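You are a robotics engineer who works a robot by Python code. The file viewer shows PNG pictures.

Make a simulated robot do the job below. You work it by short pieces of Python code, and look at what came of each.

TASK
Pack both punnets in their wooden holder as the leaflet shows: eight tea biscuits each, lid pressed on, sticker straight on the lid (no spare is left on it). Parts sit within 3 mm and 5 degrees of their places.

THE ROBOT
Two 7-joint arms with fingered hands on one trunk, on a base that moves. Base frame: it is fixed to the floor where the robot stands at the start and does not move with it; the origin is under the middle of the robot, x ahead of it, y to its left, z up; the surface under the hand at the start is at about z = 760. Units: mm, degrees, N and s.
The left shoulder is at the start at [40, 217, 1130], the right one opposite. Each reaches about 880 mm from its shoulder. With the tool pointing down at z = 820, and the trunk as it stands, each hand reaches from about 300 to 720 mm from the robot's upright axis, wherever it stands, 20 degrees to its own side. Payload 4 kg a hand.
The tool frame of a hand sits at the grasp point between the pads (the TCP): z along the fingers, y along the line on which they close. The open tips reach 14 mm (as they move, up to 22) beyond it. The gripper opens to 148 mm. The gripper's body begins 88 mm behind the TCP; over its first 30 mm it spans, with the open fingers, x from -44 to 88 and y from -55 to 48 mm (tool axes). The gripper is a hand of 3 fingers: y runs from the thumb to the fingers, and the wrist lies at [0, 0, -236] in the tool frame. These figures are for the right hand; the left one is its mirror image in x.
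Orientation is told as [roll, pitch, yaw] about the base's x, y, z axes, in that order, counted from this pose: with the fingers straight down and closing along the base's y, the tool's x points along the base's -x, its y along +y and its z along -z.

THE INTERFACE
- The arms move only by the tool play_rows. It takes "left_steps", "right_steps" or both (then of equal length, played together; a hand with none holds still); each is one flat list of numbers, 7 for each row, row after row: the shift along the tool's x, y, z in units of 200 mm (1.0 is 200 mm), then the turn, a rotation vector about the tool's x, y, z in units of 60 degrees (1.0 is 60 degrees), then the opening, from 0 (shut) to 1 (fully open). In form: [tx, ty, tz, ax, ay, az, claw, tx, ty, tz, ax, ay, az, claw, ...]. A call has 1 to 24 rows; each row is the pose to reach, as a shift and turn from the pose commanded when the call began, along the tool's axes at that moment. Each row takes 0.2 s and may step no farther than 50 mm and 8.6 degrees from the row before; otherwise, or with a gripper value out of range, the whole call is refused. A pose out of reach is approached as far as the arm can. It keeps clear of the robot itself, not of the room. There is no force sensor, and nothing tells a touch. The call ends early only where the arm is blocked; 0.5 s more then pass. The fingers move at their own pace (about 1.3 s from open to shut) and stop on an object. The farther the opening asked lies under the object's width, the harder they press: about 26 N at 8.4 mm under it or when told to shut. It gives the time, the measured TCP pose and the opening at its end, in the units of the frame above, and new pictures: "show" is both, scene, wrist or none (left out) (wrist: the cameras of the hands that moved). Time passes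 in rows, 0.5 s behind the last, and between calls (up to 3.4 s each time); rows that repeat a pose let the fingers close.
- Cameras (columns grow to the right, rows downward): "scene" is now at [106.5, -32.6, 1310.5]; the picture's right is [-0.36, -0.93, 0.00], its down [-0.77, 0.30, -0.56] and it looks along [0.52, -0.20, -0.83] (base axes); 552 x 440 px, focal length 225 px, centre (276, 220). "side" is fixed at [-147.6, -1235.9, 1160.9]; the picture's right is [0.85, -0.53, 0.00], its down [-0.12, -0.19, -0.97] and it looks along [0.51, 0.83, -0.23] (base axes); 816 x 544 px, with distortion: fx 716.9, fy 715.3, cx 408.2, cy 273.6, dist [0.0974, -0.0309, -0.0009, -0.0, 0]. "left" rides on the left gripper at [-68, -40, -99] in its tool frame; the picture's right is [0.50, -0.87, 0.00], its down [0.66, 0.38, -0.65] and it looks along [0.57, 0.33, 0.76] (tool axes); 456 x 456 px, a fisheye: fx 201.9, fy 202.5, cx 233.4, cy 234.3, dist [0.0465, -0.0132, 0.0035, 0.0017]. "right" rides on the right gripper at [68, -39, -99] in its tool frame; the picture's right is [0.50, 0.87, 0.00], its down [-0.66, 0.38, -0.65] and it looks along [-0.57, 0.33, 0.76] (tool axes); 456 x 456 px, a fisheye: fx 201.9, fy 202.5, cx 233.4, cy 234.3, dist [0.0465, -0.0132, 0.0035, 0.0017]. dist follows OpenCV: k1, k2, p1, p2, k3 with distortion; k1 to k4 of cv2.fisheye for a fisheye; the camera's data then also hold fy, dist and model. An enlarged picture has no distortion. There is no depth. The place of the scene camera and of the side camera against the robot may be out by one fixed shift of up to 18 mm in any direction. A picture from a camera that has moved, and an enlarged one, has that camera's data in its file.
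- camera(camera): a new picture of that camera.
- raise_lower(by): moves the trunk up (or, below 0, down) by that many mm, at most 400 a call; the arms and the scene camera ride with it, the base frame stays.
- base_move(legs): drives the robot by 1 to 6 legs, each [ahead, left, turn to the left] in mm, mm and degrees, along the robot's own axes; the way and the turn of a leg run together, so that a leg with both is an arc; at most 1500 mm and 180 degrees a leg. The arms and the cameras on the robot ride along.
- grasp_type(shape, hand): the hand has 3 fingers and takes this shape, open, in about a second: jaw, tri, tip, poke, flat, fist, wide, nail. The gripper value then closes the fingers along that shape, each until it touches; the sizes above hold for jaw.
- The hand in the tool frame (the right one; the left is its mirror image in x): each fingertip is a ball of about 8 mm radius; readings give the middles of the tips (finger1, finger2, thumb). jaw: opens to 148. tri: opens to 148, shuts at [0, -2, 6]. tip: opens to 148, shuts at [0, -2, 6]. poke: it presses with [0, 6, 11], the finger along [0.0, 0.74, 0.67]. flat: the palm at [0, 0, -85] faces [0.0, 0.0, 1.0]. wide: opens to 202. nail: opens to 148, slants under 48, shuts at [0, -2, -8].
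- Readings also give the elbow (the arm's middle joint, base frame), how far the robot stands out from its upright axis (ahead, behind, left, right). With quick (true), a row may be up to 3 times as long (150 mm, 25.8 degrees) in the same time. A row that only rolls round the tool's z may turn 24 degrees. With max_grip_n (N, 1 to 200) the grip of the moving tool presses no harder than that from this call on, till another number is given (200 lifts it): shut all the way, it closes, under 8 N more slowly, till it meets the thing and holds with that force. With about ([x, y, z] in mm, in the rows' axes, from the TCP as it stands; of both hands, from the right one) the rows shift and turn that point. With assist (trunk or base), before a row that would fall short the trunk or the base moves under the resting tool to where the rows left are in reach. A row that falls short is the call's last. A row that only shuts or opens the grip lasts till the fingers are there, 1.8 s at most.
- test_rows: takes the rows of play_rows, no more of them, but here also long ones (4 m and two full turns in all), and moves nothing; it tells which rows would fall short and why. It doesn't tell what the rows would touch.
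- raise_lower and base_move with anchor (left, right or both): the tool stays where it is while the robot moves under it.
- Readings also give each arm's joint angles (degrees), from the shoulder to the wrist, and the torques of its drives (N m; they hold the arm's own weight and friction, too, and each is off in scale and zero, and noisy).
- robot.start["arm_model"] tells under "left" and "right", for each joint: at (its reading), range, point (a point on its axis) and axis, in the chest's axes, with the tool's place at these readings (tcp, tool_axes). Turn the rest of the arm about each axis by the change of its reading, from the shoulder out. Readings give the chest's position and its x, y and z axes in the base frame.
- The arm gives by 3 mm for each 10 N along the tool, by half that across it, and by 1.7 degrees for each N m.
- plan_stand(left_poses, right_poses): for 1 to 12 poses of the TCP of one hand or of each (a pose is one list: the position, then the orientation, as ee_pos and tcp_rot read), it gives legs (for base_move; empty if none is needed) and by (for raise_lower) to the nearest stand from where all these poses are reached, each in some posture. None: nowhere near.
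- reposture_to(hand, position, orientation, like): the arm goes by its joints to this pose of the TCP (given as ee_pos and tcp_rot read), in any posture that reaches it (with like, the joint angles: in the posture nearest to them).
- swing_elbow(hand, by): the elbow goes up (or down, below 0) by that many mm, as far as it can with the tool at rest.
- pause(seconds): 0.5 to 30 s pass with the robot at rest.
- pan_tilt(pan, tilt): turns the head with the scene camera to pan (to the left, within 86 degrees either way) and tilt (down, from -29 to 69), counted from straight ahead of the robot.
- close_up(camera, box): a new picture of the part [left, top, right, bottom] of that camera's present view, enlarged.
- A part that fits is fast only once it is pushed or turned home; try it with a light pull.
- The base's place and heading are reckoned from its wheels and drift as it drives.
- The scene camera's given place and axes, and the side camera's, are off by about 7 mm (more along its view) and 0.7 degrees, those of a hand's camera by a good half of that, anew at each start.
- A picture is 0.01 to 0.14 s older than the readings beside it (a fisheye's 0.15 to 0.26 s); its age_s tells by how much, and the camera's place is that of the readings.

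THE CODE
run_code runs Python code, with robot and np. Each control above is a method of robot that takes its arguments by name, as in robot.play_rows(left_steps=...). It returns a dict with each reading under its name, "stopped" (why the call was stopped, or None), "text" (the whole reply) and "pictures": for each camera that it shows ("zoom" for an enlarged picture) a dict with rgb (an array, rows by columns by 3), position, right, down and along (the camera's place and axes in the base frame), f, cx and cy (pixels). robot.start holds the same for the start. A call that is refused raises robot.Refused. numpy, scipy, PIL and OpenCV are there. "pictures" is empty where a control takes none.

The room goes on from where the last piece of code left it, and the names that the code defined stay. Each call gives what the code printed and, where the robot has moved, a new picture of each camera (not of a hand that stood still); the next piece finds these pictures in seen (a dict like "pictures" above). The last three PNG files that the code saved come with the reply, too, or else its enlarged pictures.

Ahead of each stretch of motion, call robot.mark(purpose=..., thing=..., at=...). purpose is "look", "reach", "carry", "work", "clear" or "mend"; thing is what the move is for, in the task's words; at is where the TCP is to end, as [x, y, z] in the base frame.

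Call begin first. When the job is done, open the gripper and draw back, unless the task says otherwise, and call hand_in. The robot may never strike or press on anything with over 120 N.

Request:
begin()

```text
The code runs in /workdir/runs/start0.
t: 0.0
left_ee_pos: [452.7, -8.5, 1056.7]
left_tcp_rot: [0.0, 0.1, 0.0]
left_width: 147.7
left_shape: jaw
left_fingertips: [[-70.7, 41.8, 5.6], [70.7, 41.3, 5.5], [-0.5, -81.7, 5.5]]
left_joint angles: [109.8, 12.1, -87.5, 92.9, -109.9, 117.3, -47.2]
left_joint torques: [17.71, 2.8, 7.31, -2.14, -0.15, 0.05, -0.12]
left_elbow: [383.2, 263.9, 1254.7]
right_ee_pos: [373.4, -447.7, 1068.2]
right_tcp_rot: [0.1, 0.0, 0.0]
right_width: 148.0
right_shape: jaw
right_fingertips: [[70.7, 40.9, 6.1], [-71.5, 40.4, 5.4], [0.3, -82.4, 5.8]]
right_joint angles: [-9.4, 120.8, 14.3, 107.0, -91.4, 101.3, 80.6]
right_joint torques: [8.29, 12.72, 5.36, -2.25, -0.08, -0.01, -0.08]
right_elbow: [99.1, -526.1, 1318.3]
trunk travel left (down, up): [-300.0, 206.0]
robot x, y, heading: [2.5, -3.6, 0.1]
stands out: [547.0, 276.0, 319.0, 606.0]
chest position: [4.7, -1.4, 1132.7]
chest axes: [[1.0, 0.0001, -0.0045], [0.0, 1.0, 0.0013], [0.0045, -0.0013, 1.0]]
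head pan, tilt: [-21.0, 55.5]
at 0 s; pictures: scene, right, left, side
```

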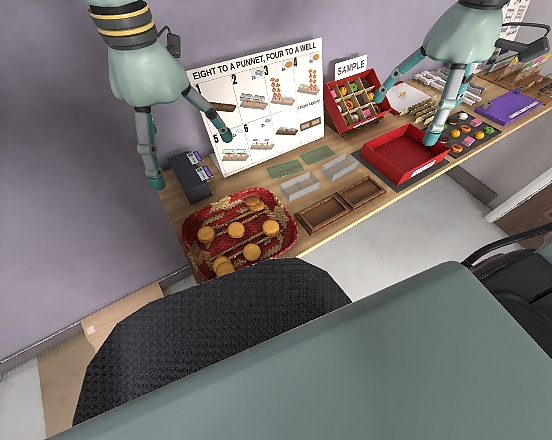

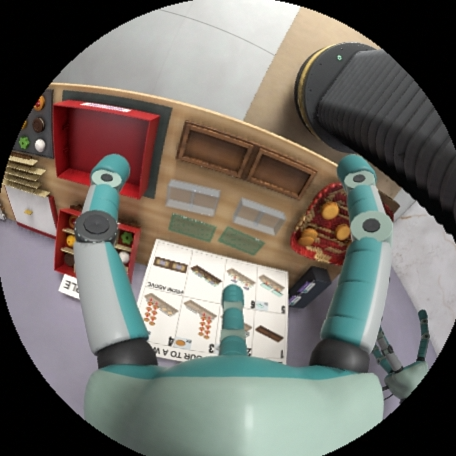

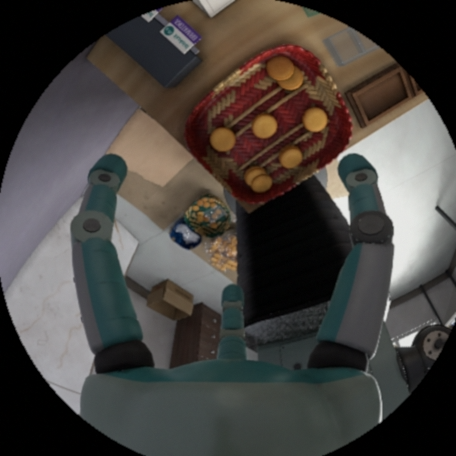

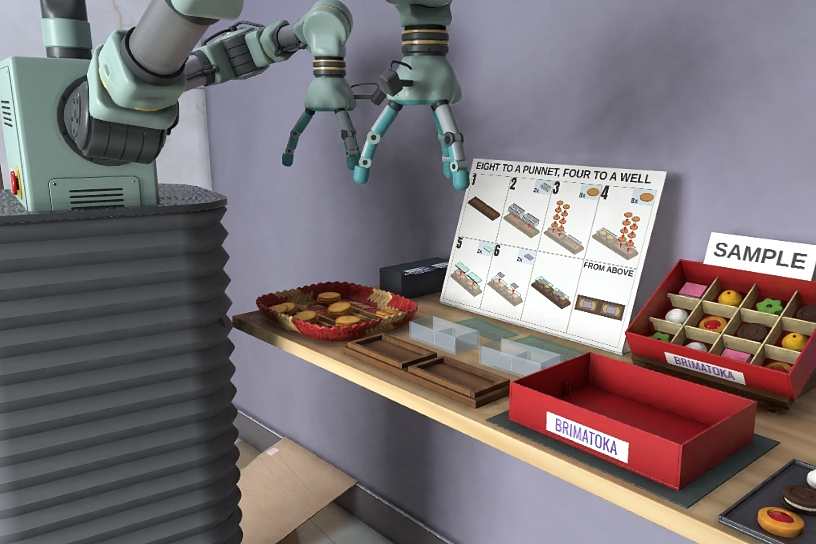

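```python
import pickle, os
from PIL import Image
print(robot.start.keys())
print(robot.start['arm_model'])
for k,v in robot.start['pictures'].items():
    print(k,{a:(b if a!='rgb' else b.shape) for a,b in v.items()})
def save(p,name,scale=1):
    im=Image.fromarray(p['rgb'] if isinstance(p,dict) else p)
    if scale!=1: im=im.resize((int(im.width*scale),int(im.height*scale)),Image.LANCZOS)
    im.save(name)
r=robot.close_up(camera='side',box=[430,150,690,360])
print(r['text'])
z=r['pictures']['zoom']; print({a:(b if a!='rgb' else b.shape) for a,b in z.items()})
save(z,'a.png')
r=robot.close_up(camera='scene',box=[180,30,340,185]); save(r['pictures']['zoom'],'b.png')
```

```text
dict_keys(['stopped', 'text', 't', 'left_ee_pos', 'left_tcp_rot', 'left_width', 'left_shape', 'left_fingertips', 'left_joint angles', 'left_joint torques', 'left_elbow', 'right_ee_pos', 'right_tcp_rot', 'right_width', 'right_shape', 'right_fingertips', 'right_joint angles', 'right_joint torques', 'right_elbow', 'trunk travel left (down, up)', 'robot x, y, heading', 'stands out', 'chest position', 'chest axes', 'head pan, tilt', 'pictures', 'arm_model'])
{'left': {'at': [109.77, 12.11, -87.51, 92.9, -109.86, 117.31, -47.23], 'range': [[-66.0, 170.0], [-23.0, 147.0], [-147.0, 147.0], [2.0, 144.0], [-164.0, 164.0], [-164.0, 164.0], [-172.0, 172.0]], 'point': [[35.0, 147.9, -3.3], [35.0, 218.0, -3.4], [135.6, 241.0, 33.3], [376.0, 265.4, 122.2], [415.9, 182.6, 141.0], [441.4, -3.7, 159.3], [441.9, -3.8, 104.3]], 'axis': [[0.0, -1.0, 0.0013], [-0.3424, 0.0012, 0.9395], [-0.9186, -0.2102, -0.3345], [0.3507, -0.0437, -0.9355], [-0.1354, 0.9861, -0.0968], [0.5838, 0.6368, 0.5036], [-0.0079, 0.0019, 1.0]], 'slides': [False, False, False, False, False, False, False], 'tcp': [443.3, -4.1, -76.4], 'tool_axes':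 [[-1.0, -0.0004, -0.0079], [-0.0004, 1.0, -0.0019], [0.0079, -0.0019, -1.0]]}, 'right': {'at': [-9.44, 120.83, 14.33, 106.98, -91.43, 101.32, 80.63], 'range': [[-66.0, 170.0], [-23.0, 147.0], [-147.0, 147.0], [2.0, 144.0], [-164.0, 164.0], [-164.0, 164.0], [-172.0, 172.0]], 'point': [[35.0, -145.0, -2.9], [35.0, -215.1, -2.8], [43.9, -309.1, 52.7], [94.6, -524.6, 184.0], [187.8, -515.1, 190.6], [362.2, -444.9, 172.6], [362.6, -444.9, 117.6]], 'axis': [[0.0, -1.0, 0.0013], [-0.9872, 0.0002, 0.1596], [0.0818, -0.858, 0.5071], [-0.1116, 0.4977, 0.8601], [0.9233, 0.372, -0.0955], [0.1461, 0.8535, -0.5001], [0.0087, -0.0014, -1.0]], 'slides': [False, False, False, False, False, False, False], 'tcp': [364.2, -445.2, -63.1], 'tool_axes': [[-1.0, 0.0008, -0.0087], [0.0008, 1.0, -0.0014], [0.0087, -0.0014, -1.0]]}}
scene {'position': array([ 106.5,  -32.6, 1310.5]), 'right': array([-3.580e-01, -9.337e-01,  4.000e-04]), 'down': array([-0.7724,  0.2959, -0.562 ]), 'along': array([ 0.5246, -0.2015, -0.8272]), 'f': 225.0, 'cx': 276.0, 'cy': 220.0, 'age_s': 0.029, 'rgb': (440, 552, 3)}
right {'position': array([ 304.2, -487.3, 1167.9]), 'right': array([-4.995e-01,  8.663e-01,  6.000e-04]), 'down': array([0.6561, 0.3779, 0.6532]), 'along': array([ 0.5656,  0.3268, -0.7572]), 'f': 201.9, 'cx': 233.4, 'cy': 234.3, 'fy': 202.5, 'dist': array([ 0.0465, -0.0132,  0.0035,  0.0017]), 'model': 'fisheye', 'age_s': 0.184, 'rgb': (456, 456, 3)}
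left {'position': array([ 520.6,  -47.6, 1153.6]), 'right': array([-4.989e-01, -8.666e-01,  5.000e-04]), 'down': array([-0.6553,  0.3777,  0.6541]), 'along': array([-0.5671,  0.326 , -0.7563]), 'f': 201.9, 'cx': 233.4, 'cy': 234.3, 'fy': 202.5, 'dist': array([ 0.0465, -0.0132,  0.0035,  0.0017]), 'model': 'fisheye', 'age_s': 0.157, 'rgb': (456, 456, 3)}
side {'position': array([ -147.6, -1235.9,  1160.9]), 'right': array([ 0.8507, -0.5257,  0.    ]), 'down': array([-0.119 , -0.1926, -0.974 ]), 'along': array([ 0.5121,  0.8286, -0.2264]), 'f': 716.9, 'cx': 408.2, 'cy': 273.6, 'fy': 715.3, 'dist': array([ 0.0974, -0.0309, -0.0009, -0.    ,  0.    ]), 'model': 'radial', 'age_s': 0.119, 'rgb': (544, 816, 3)}
2.58 times; it has an f, cx and cy of its own
{'position': array([ -147.6, -1235.9,  1160.9]), 'right': array([ 0.8507, -0.5257,  0.    ]), 'down': array([-0.119 , -0.1926, -0.974 ]), 'along': array([ 0.5121,  0.8286, -0.2264]), 'f': 1849.9, 'cx': 21.3, 'cy': 318.5, 'age_s': 0.119, 'rgb': (542, 816, 3)}
at 0 s; pictures: a.png, b.png
```

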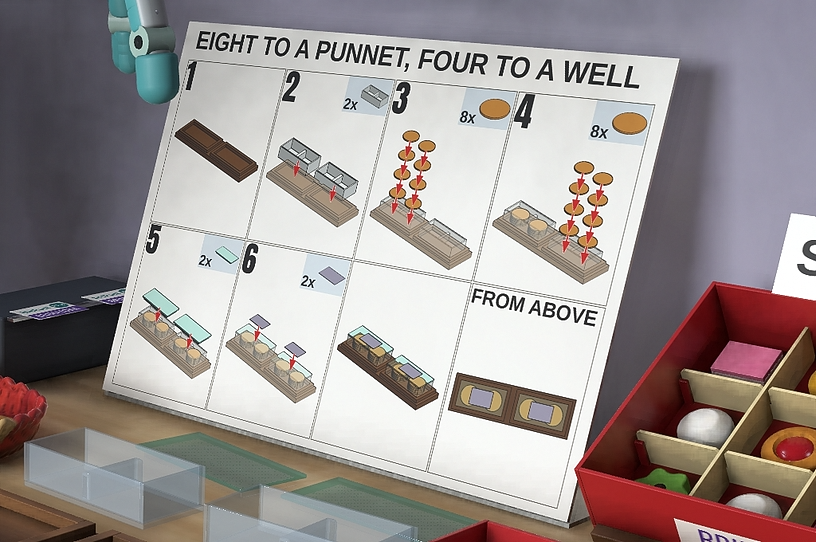

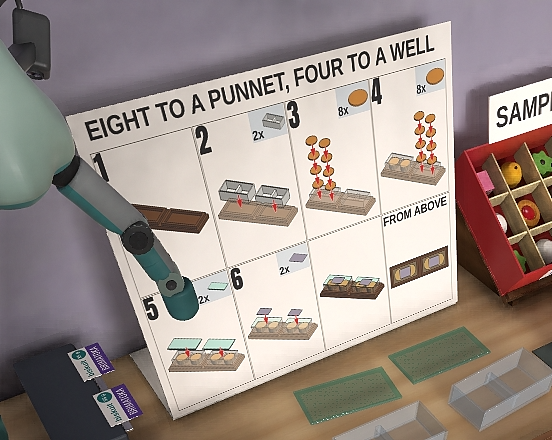

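```python
Z={}
def zoom(cam,box,name=None,key=None):
    r=robot.close_up(camera=cam,box=list(box)); z=r['pictures']['zoom']
    if name: save(z,name)
    if key: Z[key]=z
    return z
zoom('side',[250,250,430,370],'a.png','s_basket')
zoom('side',[340,295,590,420],'b.png','s_parts')
zoom('scene',[170,175,310,290],'c.png','c_basket')
```

```text
at 0 s; pictures: a.png, b.png, c.png
```

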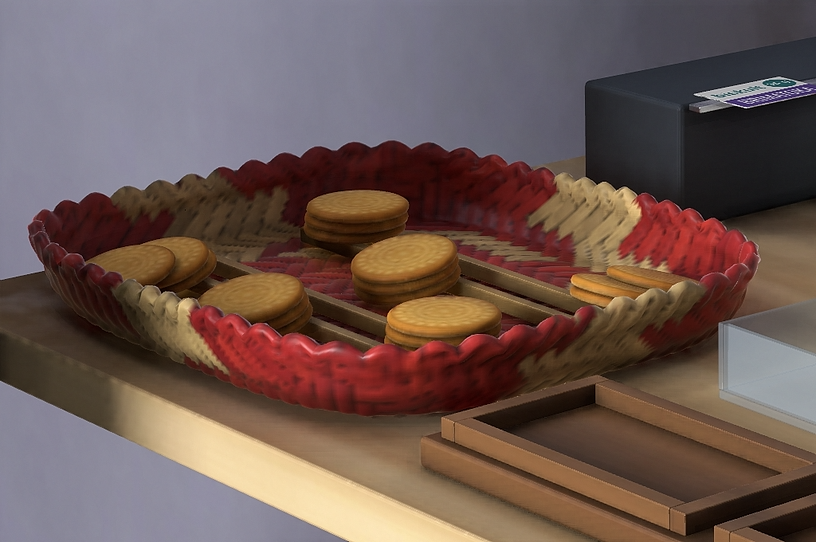

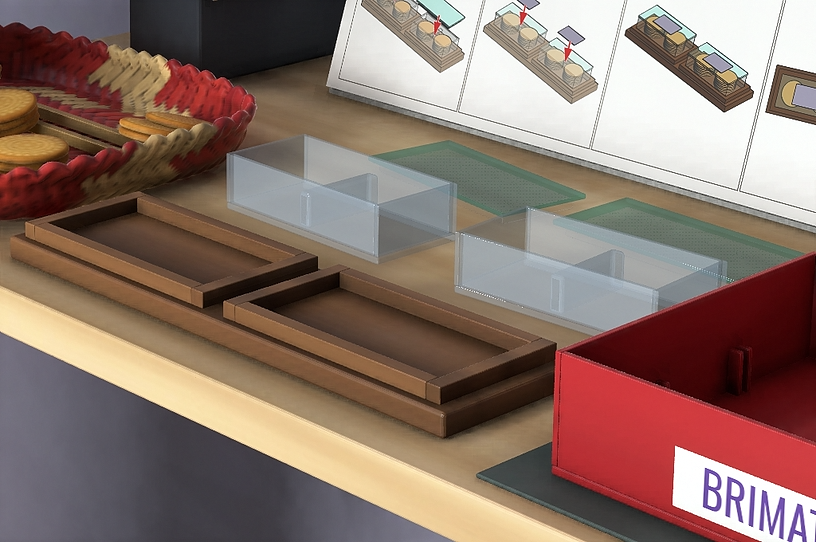

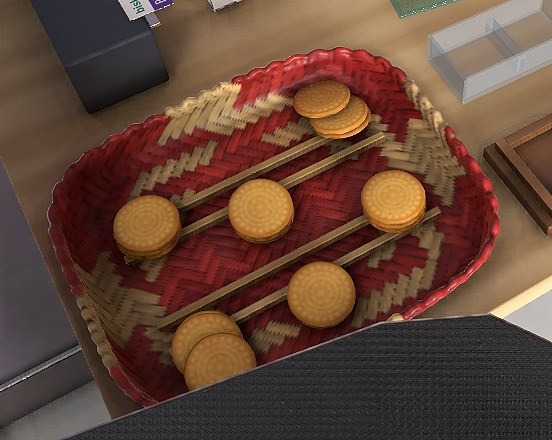

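```python
zoom('scene',[260,135,395,243],'a.png','c_parts')
zoom('scene',[160,140,230,205],'b.png','c_stick')
zoom('side',[510,245,646,336],'c.png','s_leaf')
```

```text
at 0 s; pictures: a.png, b.png, c.png
```

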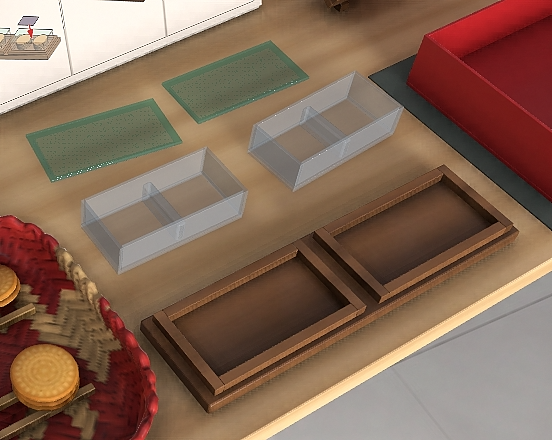

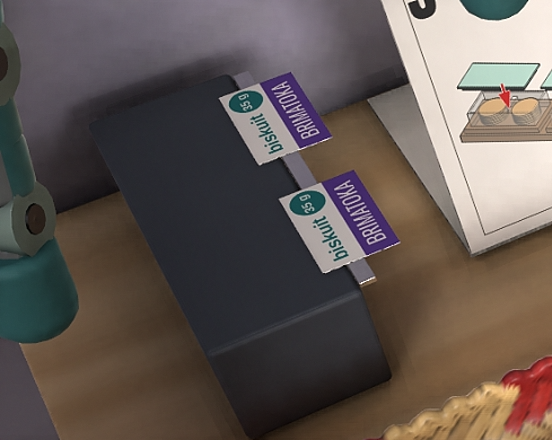

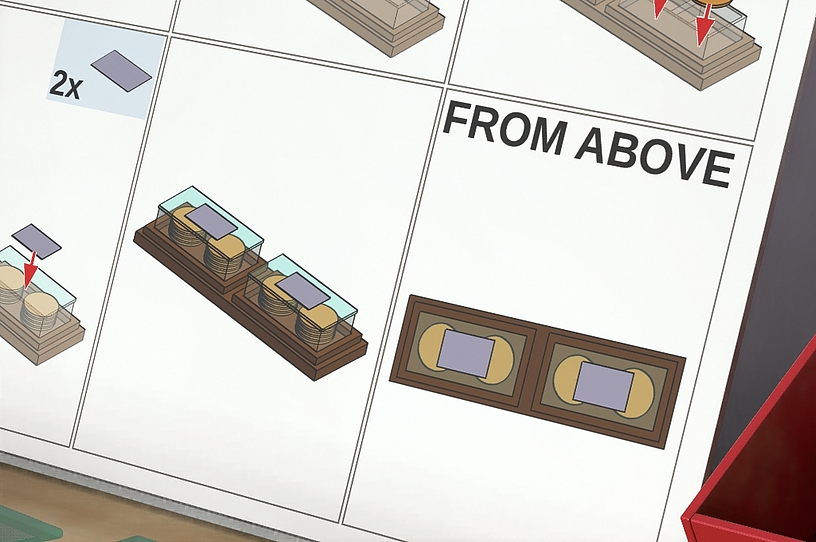

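```python
zoom('side',[262,275,398,345],'a.png','s_basket2')
zoom('side',[370,245,460,305],'b.png','s_stick')
zoom('left',[190,45,350,205],'c.png','l_basket')
```

```text
at 0 s; pictures: a.png, b.png, c.png
```

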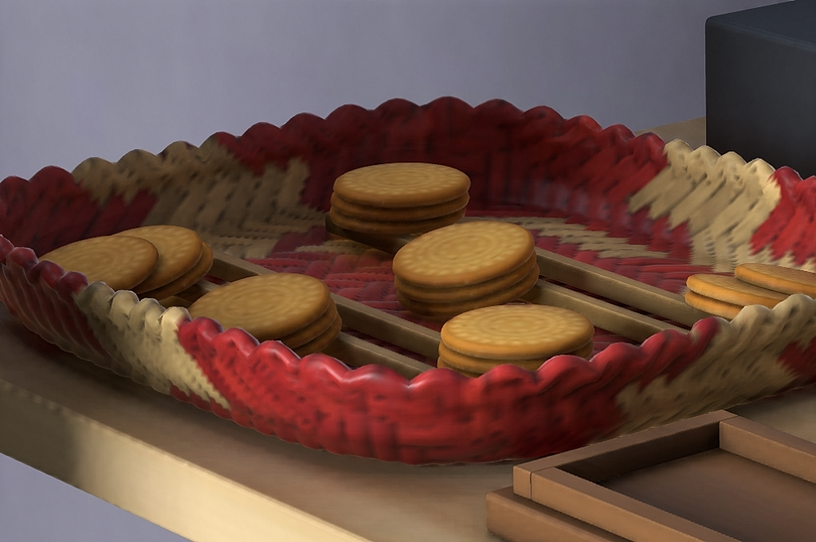

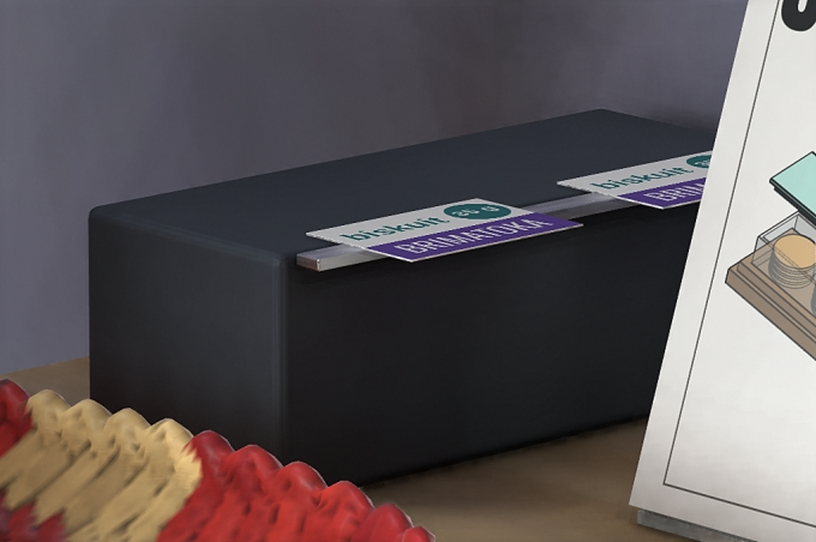

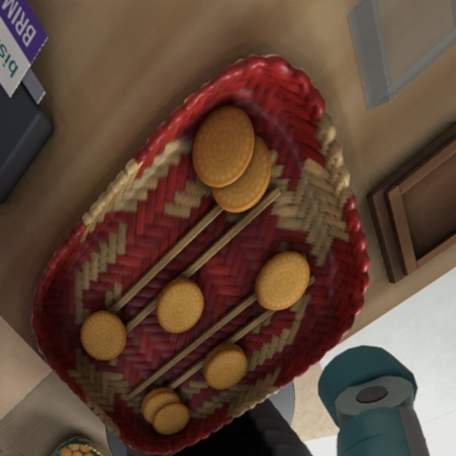

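```python
import cv2
from scipy.spatial.transform import Rotation as Rot
from scipy.optimize import least_squares
np.set_printoptions(precision=2,suppress=True,linewidth=160)
def camR(c): return np.stack([c['right'],c['down'],c['along']],1)
def proj(c,P):
    P=np.atleast_2d(np.array(P,float)); q=(P-c['position'])@camR(c)
    fx=c['f']; fy=c.get('fy',fx); m=c.get('model')
    if m=='fisheye':
        r=np.hypot(q[:,0],q[:,1]); th=np.arctan2(r,q[:,2]); k=c['dist']
        td=th*(1+k[0]*th**2+k[1]*th**4+k[2]*th**6+k[3]*th**8)
        x=td*q[:,0]/np.maximum(r,1e-9); y=td*q[:,1]/np.maximum(r,1e-9)
    else:
        x=q[:,0]/q[:,2]; y=q[:,1]/q[:,2]
        if m=='radial':
            k1,k2,p1,p2,k3=c['dist']; r2=x*x+y*y; s=1+k1*r2+k2*r2**2+k3*r2**3
            x,y=x*s+2*p1*x*y+p2*(r2+2*x*x), y*s+p1*(r2+2*y*y)+2*p2*x*y
    return np.stack([c['cx']+fx*x,c['cy']+fy*y],1)
def ray(c,uv):
    fx=c['f']; fy=c.get('fy',fx); m=c.get('model')
    x=(uv[0]-c['cx'])/fx; y=(uv[1]-c['cy'])/fy
    if m=='fisheye':
        td=np.hypot(x,y); k=c['dist']; th=td
        for _ in range(30): th=td/(1+k[0]*th**2+k[1]*th**4+k[2]*th**6+k[3]*th**8)
        d=np.array([np.sin(th)*x/max(td,1e-9),np.sin(th)*y/max(td,1e-9),np.cos(th)])
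    elif m=='radial':
        u=cv2.undistortPoints(np.array([[[x,y]]],float),np.eye(3),np.array(c['dist']))[0,0]; d=np.array([u[0],u[1],1])
    else: d=np.array([x,y,1.])
    d=camR(c)@d; return d/np.linalg.norm(d)
def onz(c,uv,z):
    d=ray(c,uv); return c['position']+d*(z-c['position'][2])/d[2]
def tri(*obs):
    A=np.zeros((3,3)); b=np.zeros(3)
    for c,uv in obs:
        d=ray(c,uv); M=np.eye(3)-np.outer(d,d); A+=M; b+=M@c['position']
    P=np.linalg.solve(A,b)
    res=[np.linalg.norm(np.cross(P-c['position'],ray(c,uv))) for c,uv in obs]
    return P,np.array(res)
z=zoom('right',[160,110,325,275],None,'r_parts'); save(z,'a.png',2)
print({a:(b if a!='rgb' else b.shape) for a,b in z.items()})
save(Z['c_parts'],'b.png',2)
# holder base top corners
for n,a,b in [('holder rim near-left',(222,393),(24,222)),('holder rim near-right',(512,224),(441,388)),('rim far right',(443,166),(556,342)),('rim far-left',(153,315),(139,193))]:
    print(n,tri((Z['c_parts'],a),(Z['s_parts'],b)))
```

```text
{'position': array([ 304.2, -487.3, 1167.9]), 'right': array([-0.5 ,  0.87,  0.  ]), 'down': array([0.66, 0.38, 0.65]), 'along': array([ 0.57,  0.33, -0.76]), 'f': 466.0, 'cx': 199.7, 'cy': 350.6, 'age_s': 0.184, 'rgb': (456, 456, 3)}
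holder rim near-left (array([ 357.71, -239.64,  790.53]), array([6.15, 6.15]))
holder rim near-right (array([ 413.53, -509.85,  787.47]), array([7.51, 7.51]))
rim far right (array([ 484.67, -496.26,  788.06]), array([6.54, 6.54]))
rim far-left (array([ 432.7 , -223.33,  789.08]), array([6.5, 6.5]))
at 0 s; pictures: a.png, b.png
```

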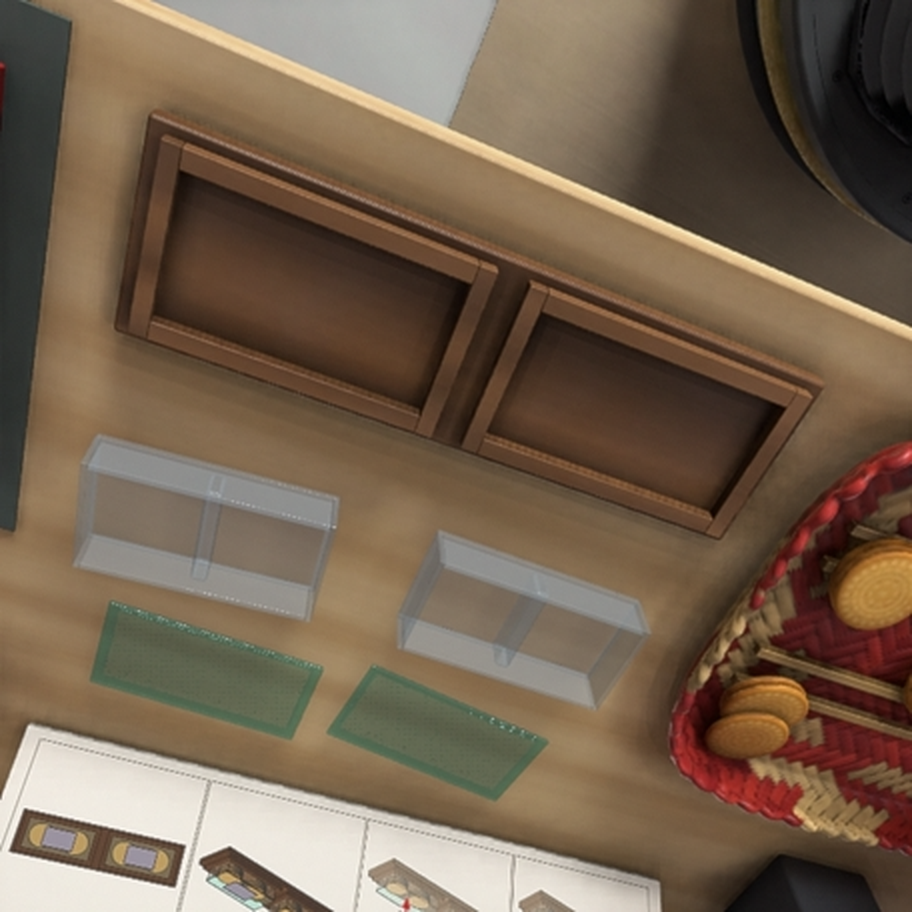

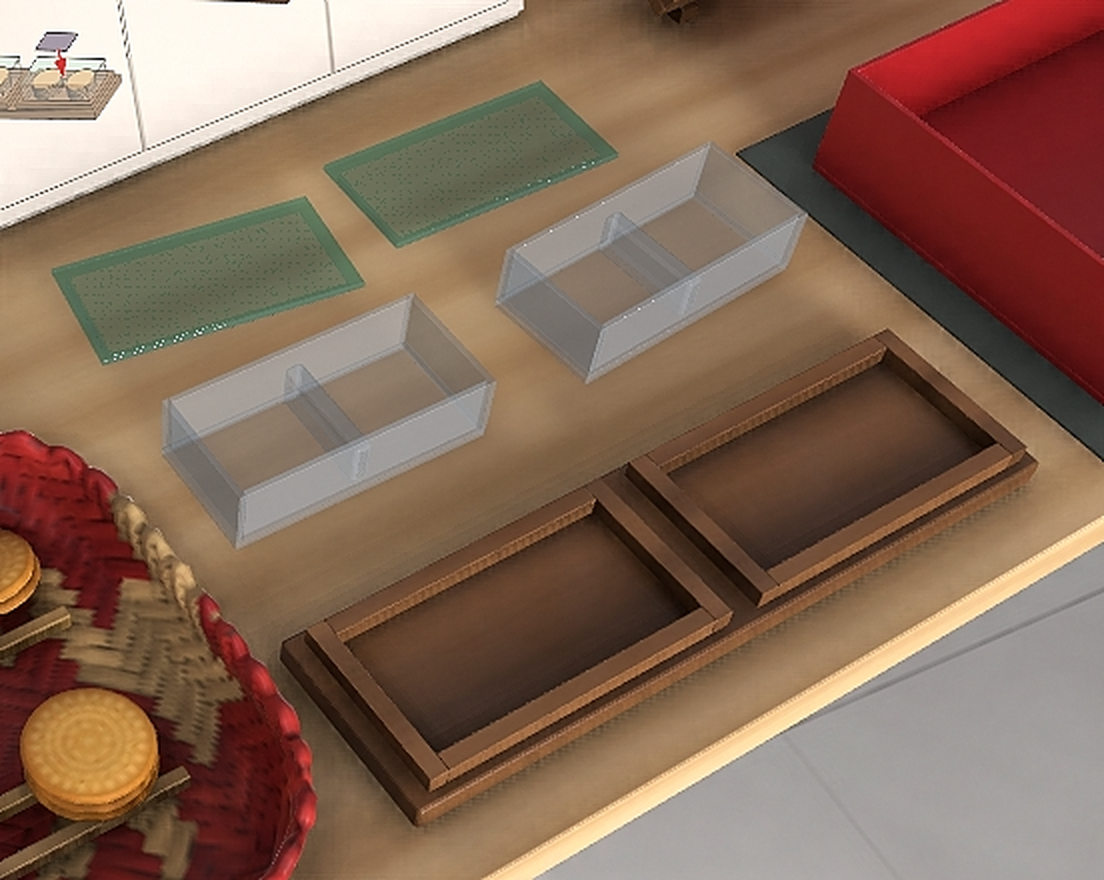

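```python
zoom('side',[400,305,500,365],'a.png','s_p1')
zoom('side',[470,322,590,388],'b.png','s_p2')
save(zoom('scene',[262,142,354,208],None,'c_pl'),'c.png',2)
```

```text
at 0 s; pictures: a.png, b.png, c.png
```

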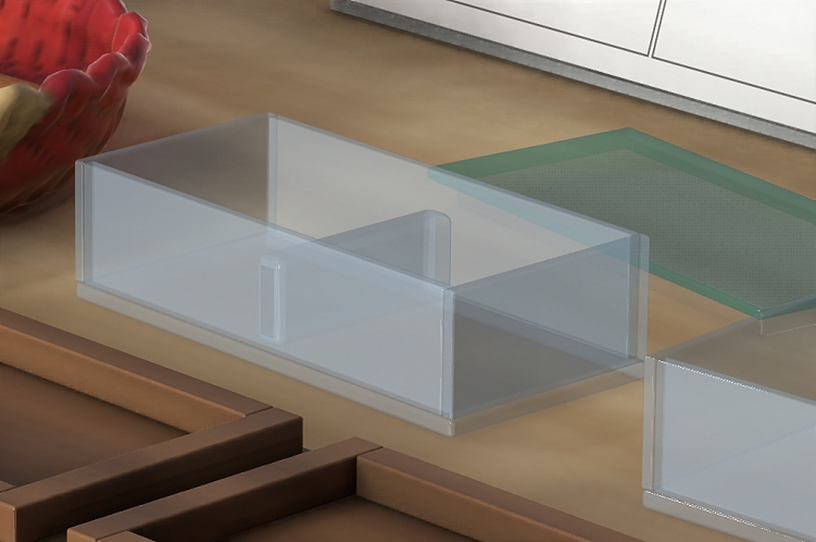

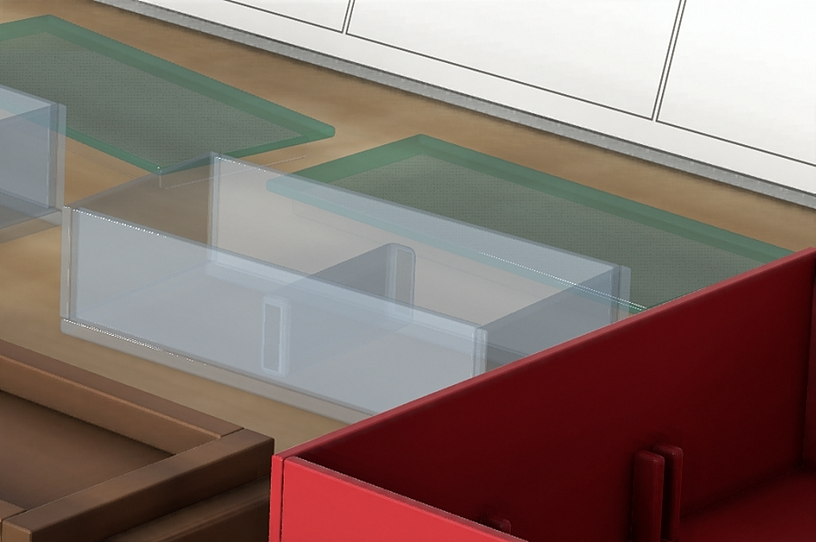

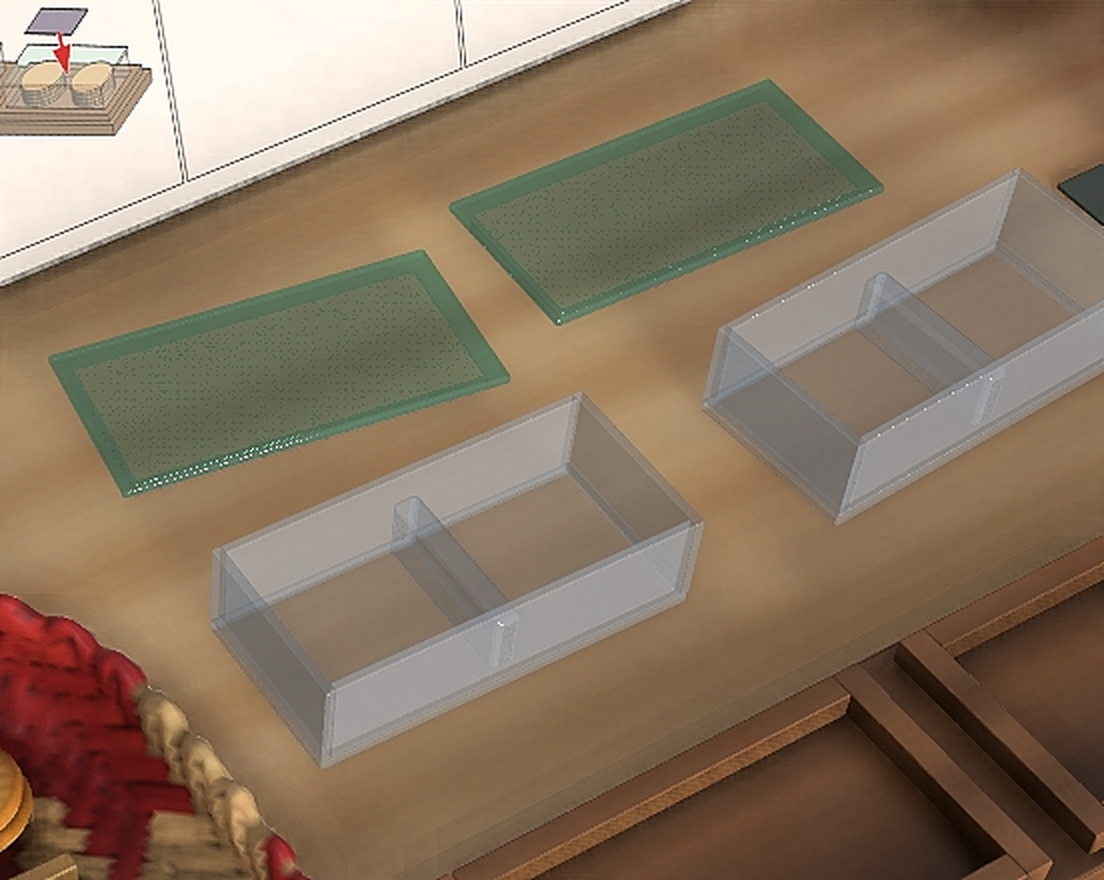

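```python
R0=np.diag([-1.,1,-1])
def rpy2R(rpy): return Rot.from_euler('xyz',rpy,degrees=True).as_matrix()@R0
def R2rpy(R): return Rot.from_matrix(R@R0.T).as_euler('xyz',degrees=True)
def pose(r,h): return np.array(r[h+'_ee_pos'],float),rpy2R(r[h+'_tcp_rot'])
def tips(r,h):
    p,R=pose(r,h); return p+np.array(r[h+'_fingertips'])@R.T
S=robot.start
from PIL import ImageDraw
def overlay(z,pts,name,scale=1,rad=None,col=(255,255,0),lines=None):
    im=Image.fromarray(z['rgb']); im=im.resize((int(im.width*scale),int(im.height*scale)),Image.LANCZOS); d=ImageDraw.Draw(im)
    if pts is not None and len(pts):
      for i,(P,uv) in enumerate(zip(pts,proj(z,pts))):
        u,v=(uv+PIXO)*scale
        d.line([u-4,v,u+4,v],fill=col); d.line([u,v-4,u,v+4],fill=col)
        if rad:
            rr=rad*z['f']/((np.array(P)-z['position'])@z['along'])*scale; d.ellipse([u-rr,v-rr,u+rr,v+rr],outline=col)
    for L in (lines or []):
        uv=(proj(z,L)+PIXO)*scale; d.line([tuple(a) for a in uv],fill=col)
    im.save(name)
PIXO=0.0
T=np.vstack([tips(S,'left'),tips(S,'right')]); print(T)
z=zoom('side',[270,110,480,205],None,'s_tips'); overlay(z,T,'a.png',1.5,8)
z=zoom('scene',[135,110,250,202],None,'c_tipsL'); overlay(z,T,'b.png',2,8)
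z=zoom('scene',[360,70,460,155],None,'c_tipsR'); overlay(z,T,'c.png',2,8)
```

```text
[[ 523.39   33.3  1050.98]
 [ 381.99   32.8  1051.32]
 [ 453.19  -90.2  1051.2 ]
 [ 302.7  -406.79 1062.17]
 [ 444.9  -407.29 1062.87]
 [ 373.1  -530.09 1062.26]]
at 0 s; pictures: a.png, b.png, c.png
```

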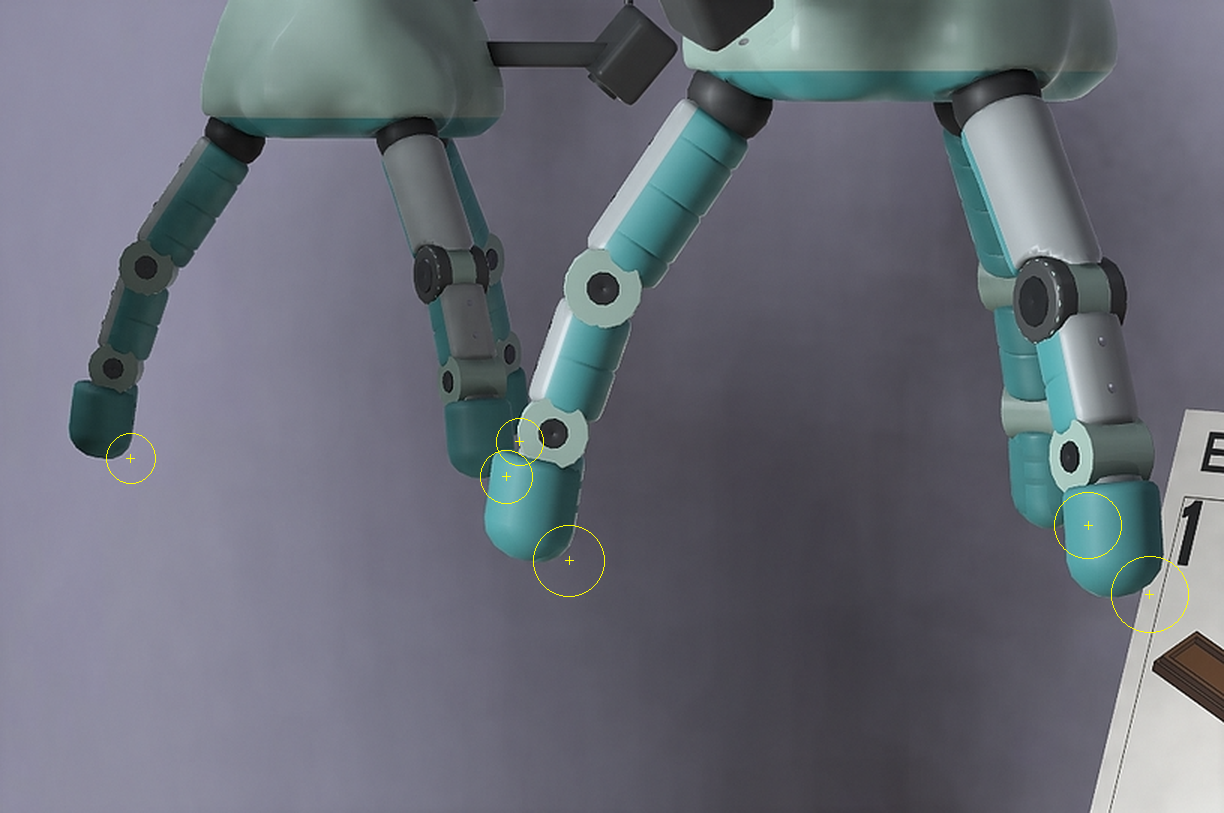

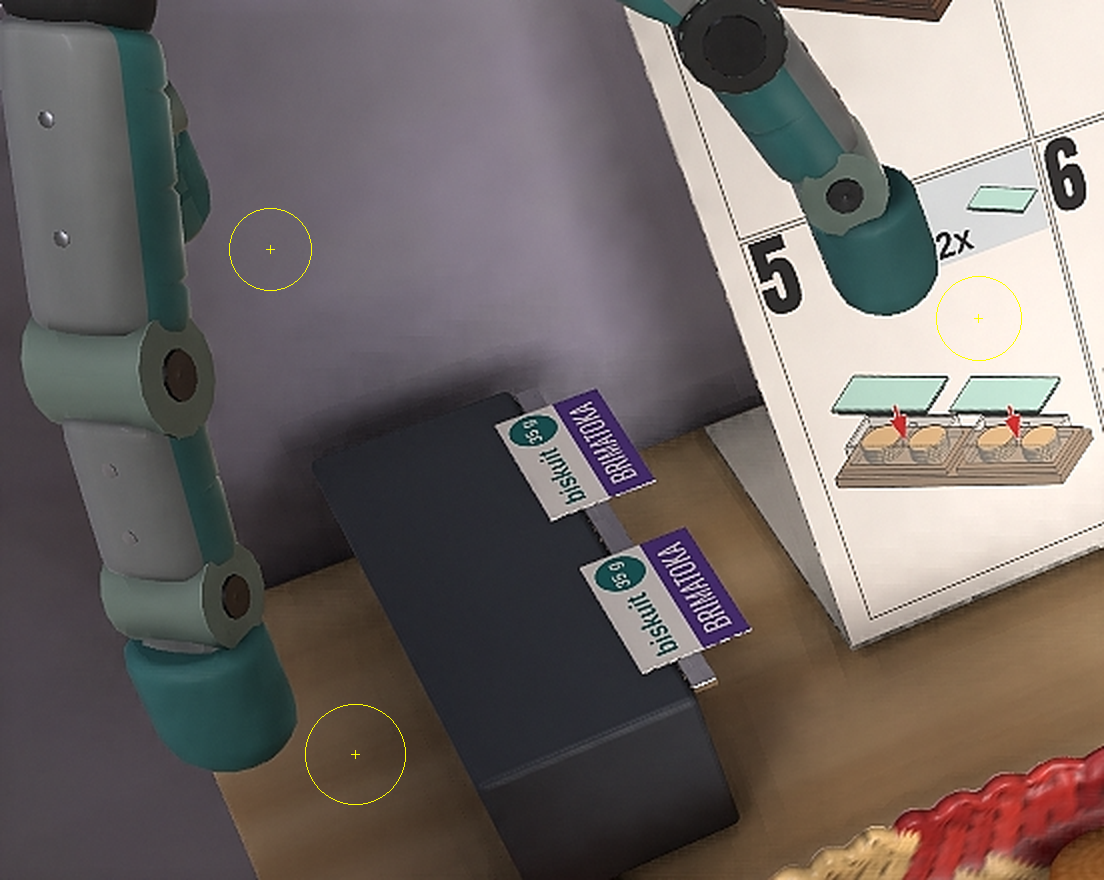

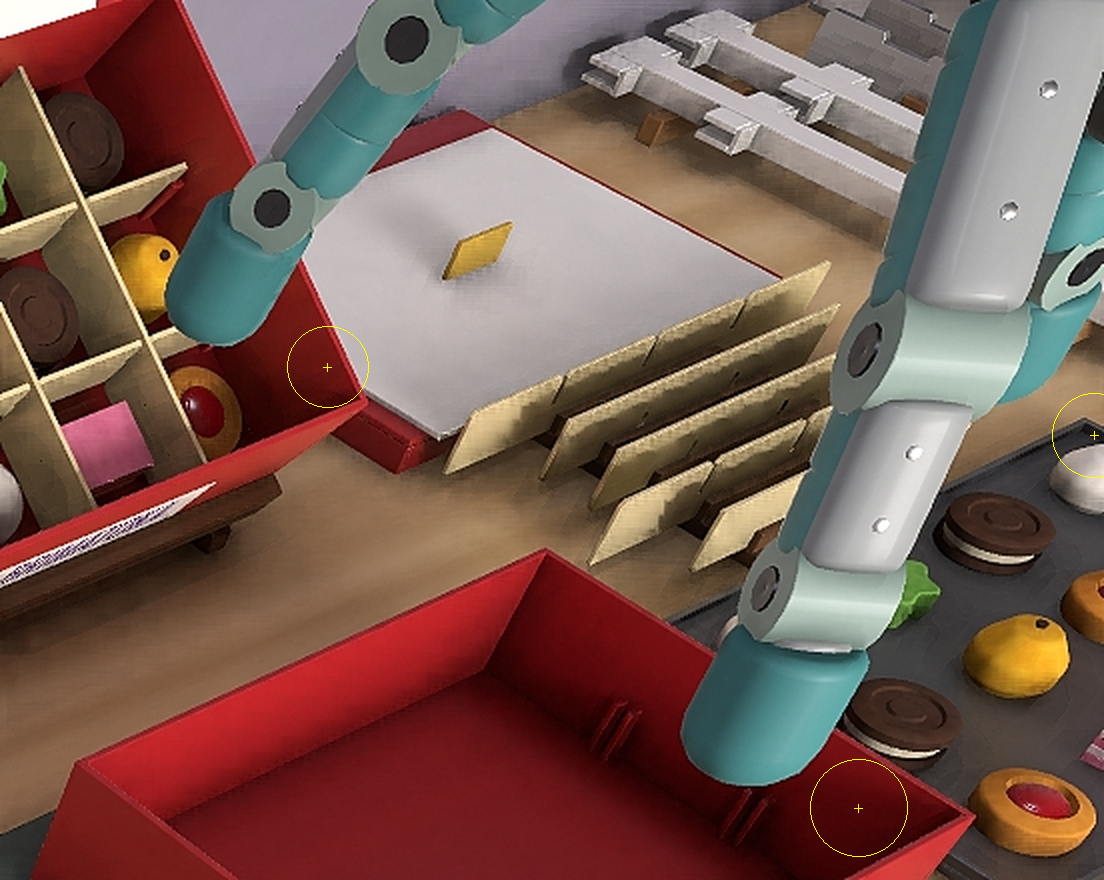

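```python
overlay(S['pictures']['right'],T[3:],'a.png',2.5,None)
z=zoom('left',[125,0,235,90],None,'l_stick'); save(z,'b.png',2)
z=zoom('left',[300,0,430,130],None,'l_hold'); save(z,'c.png',2)
```

```text
at 0 s; pictures: a.png, b.png, c.png
```

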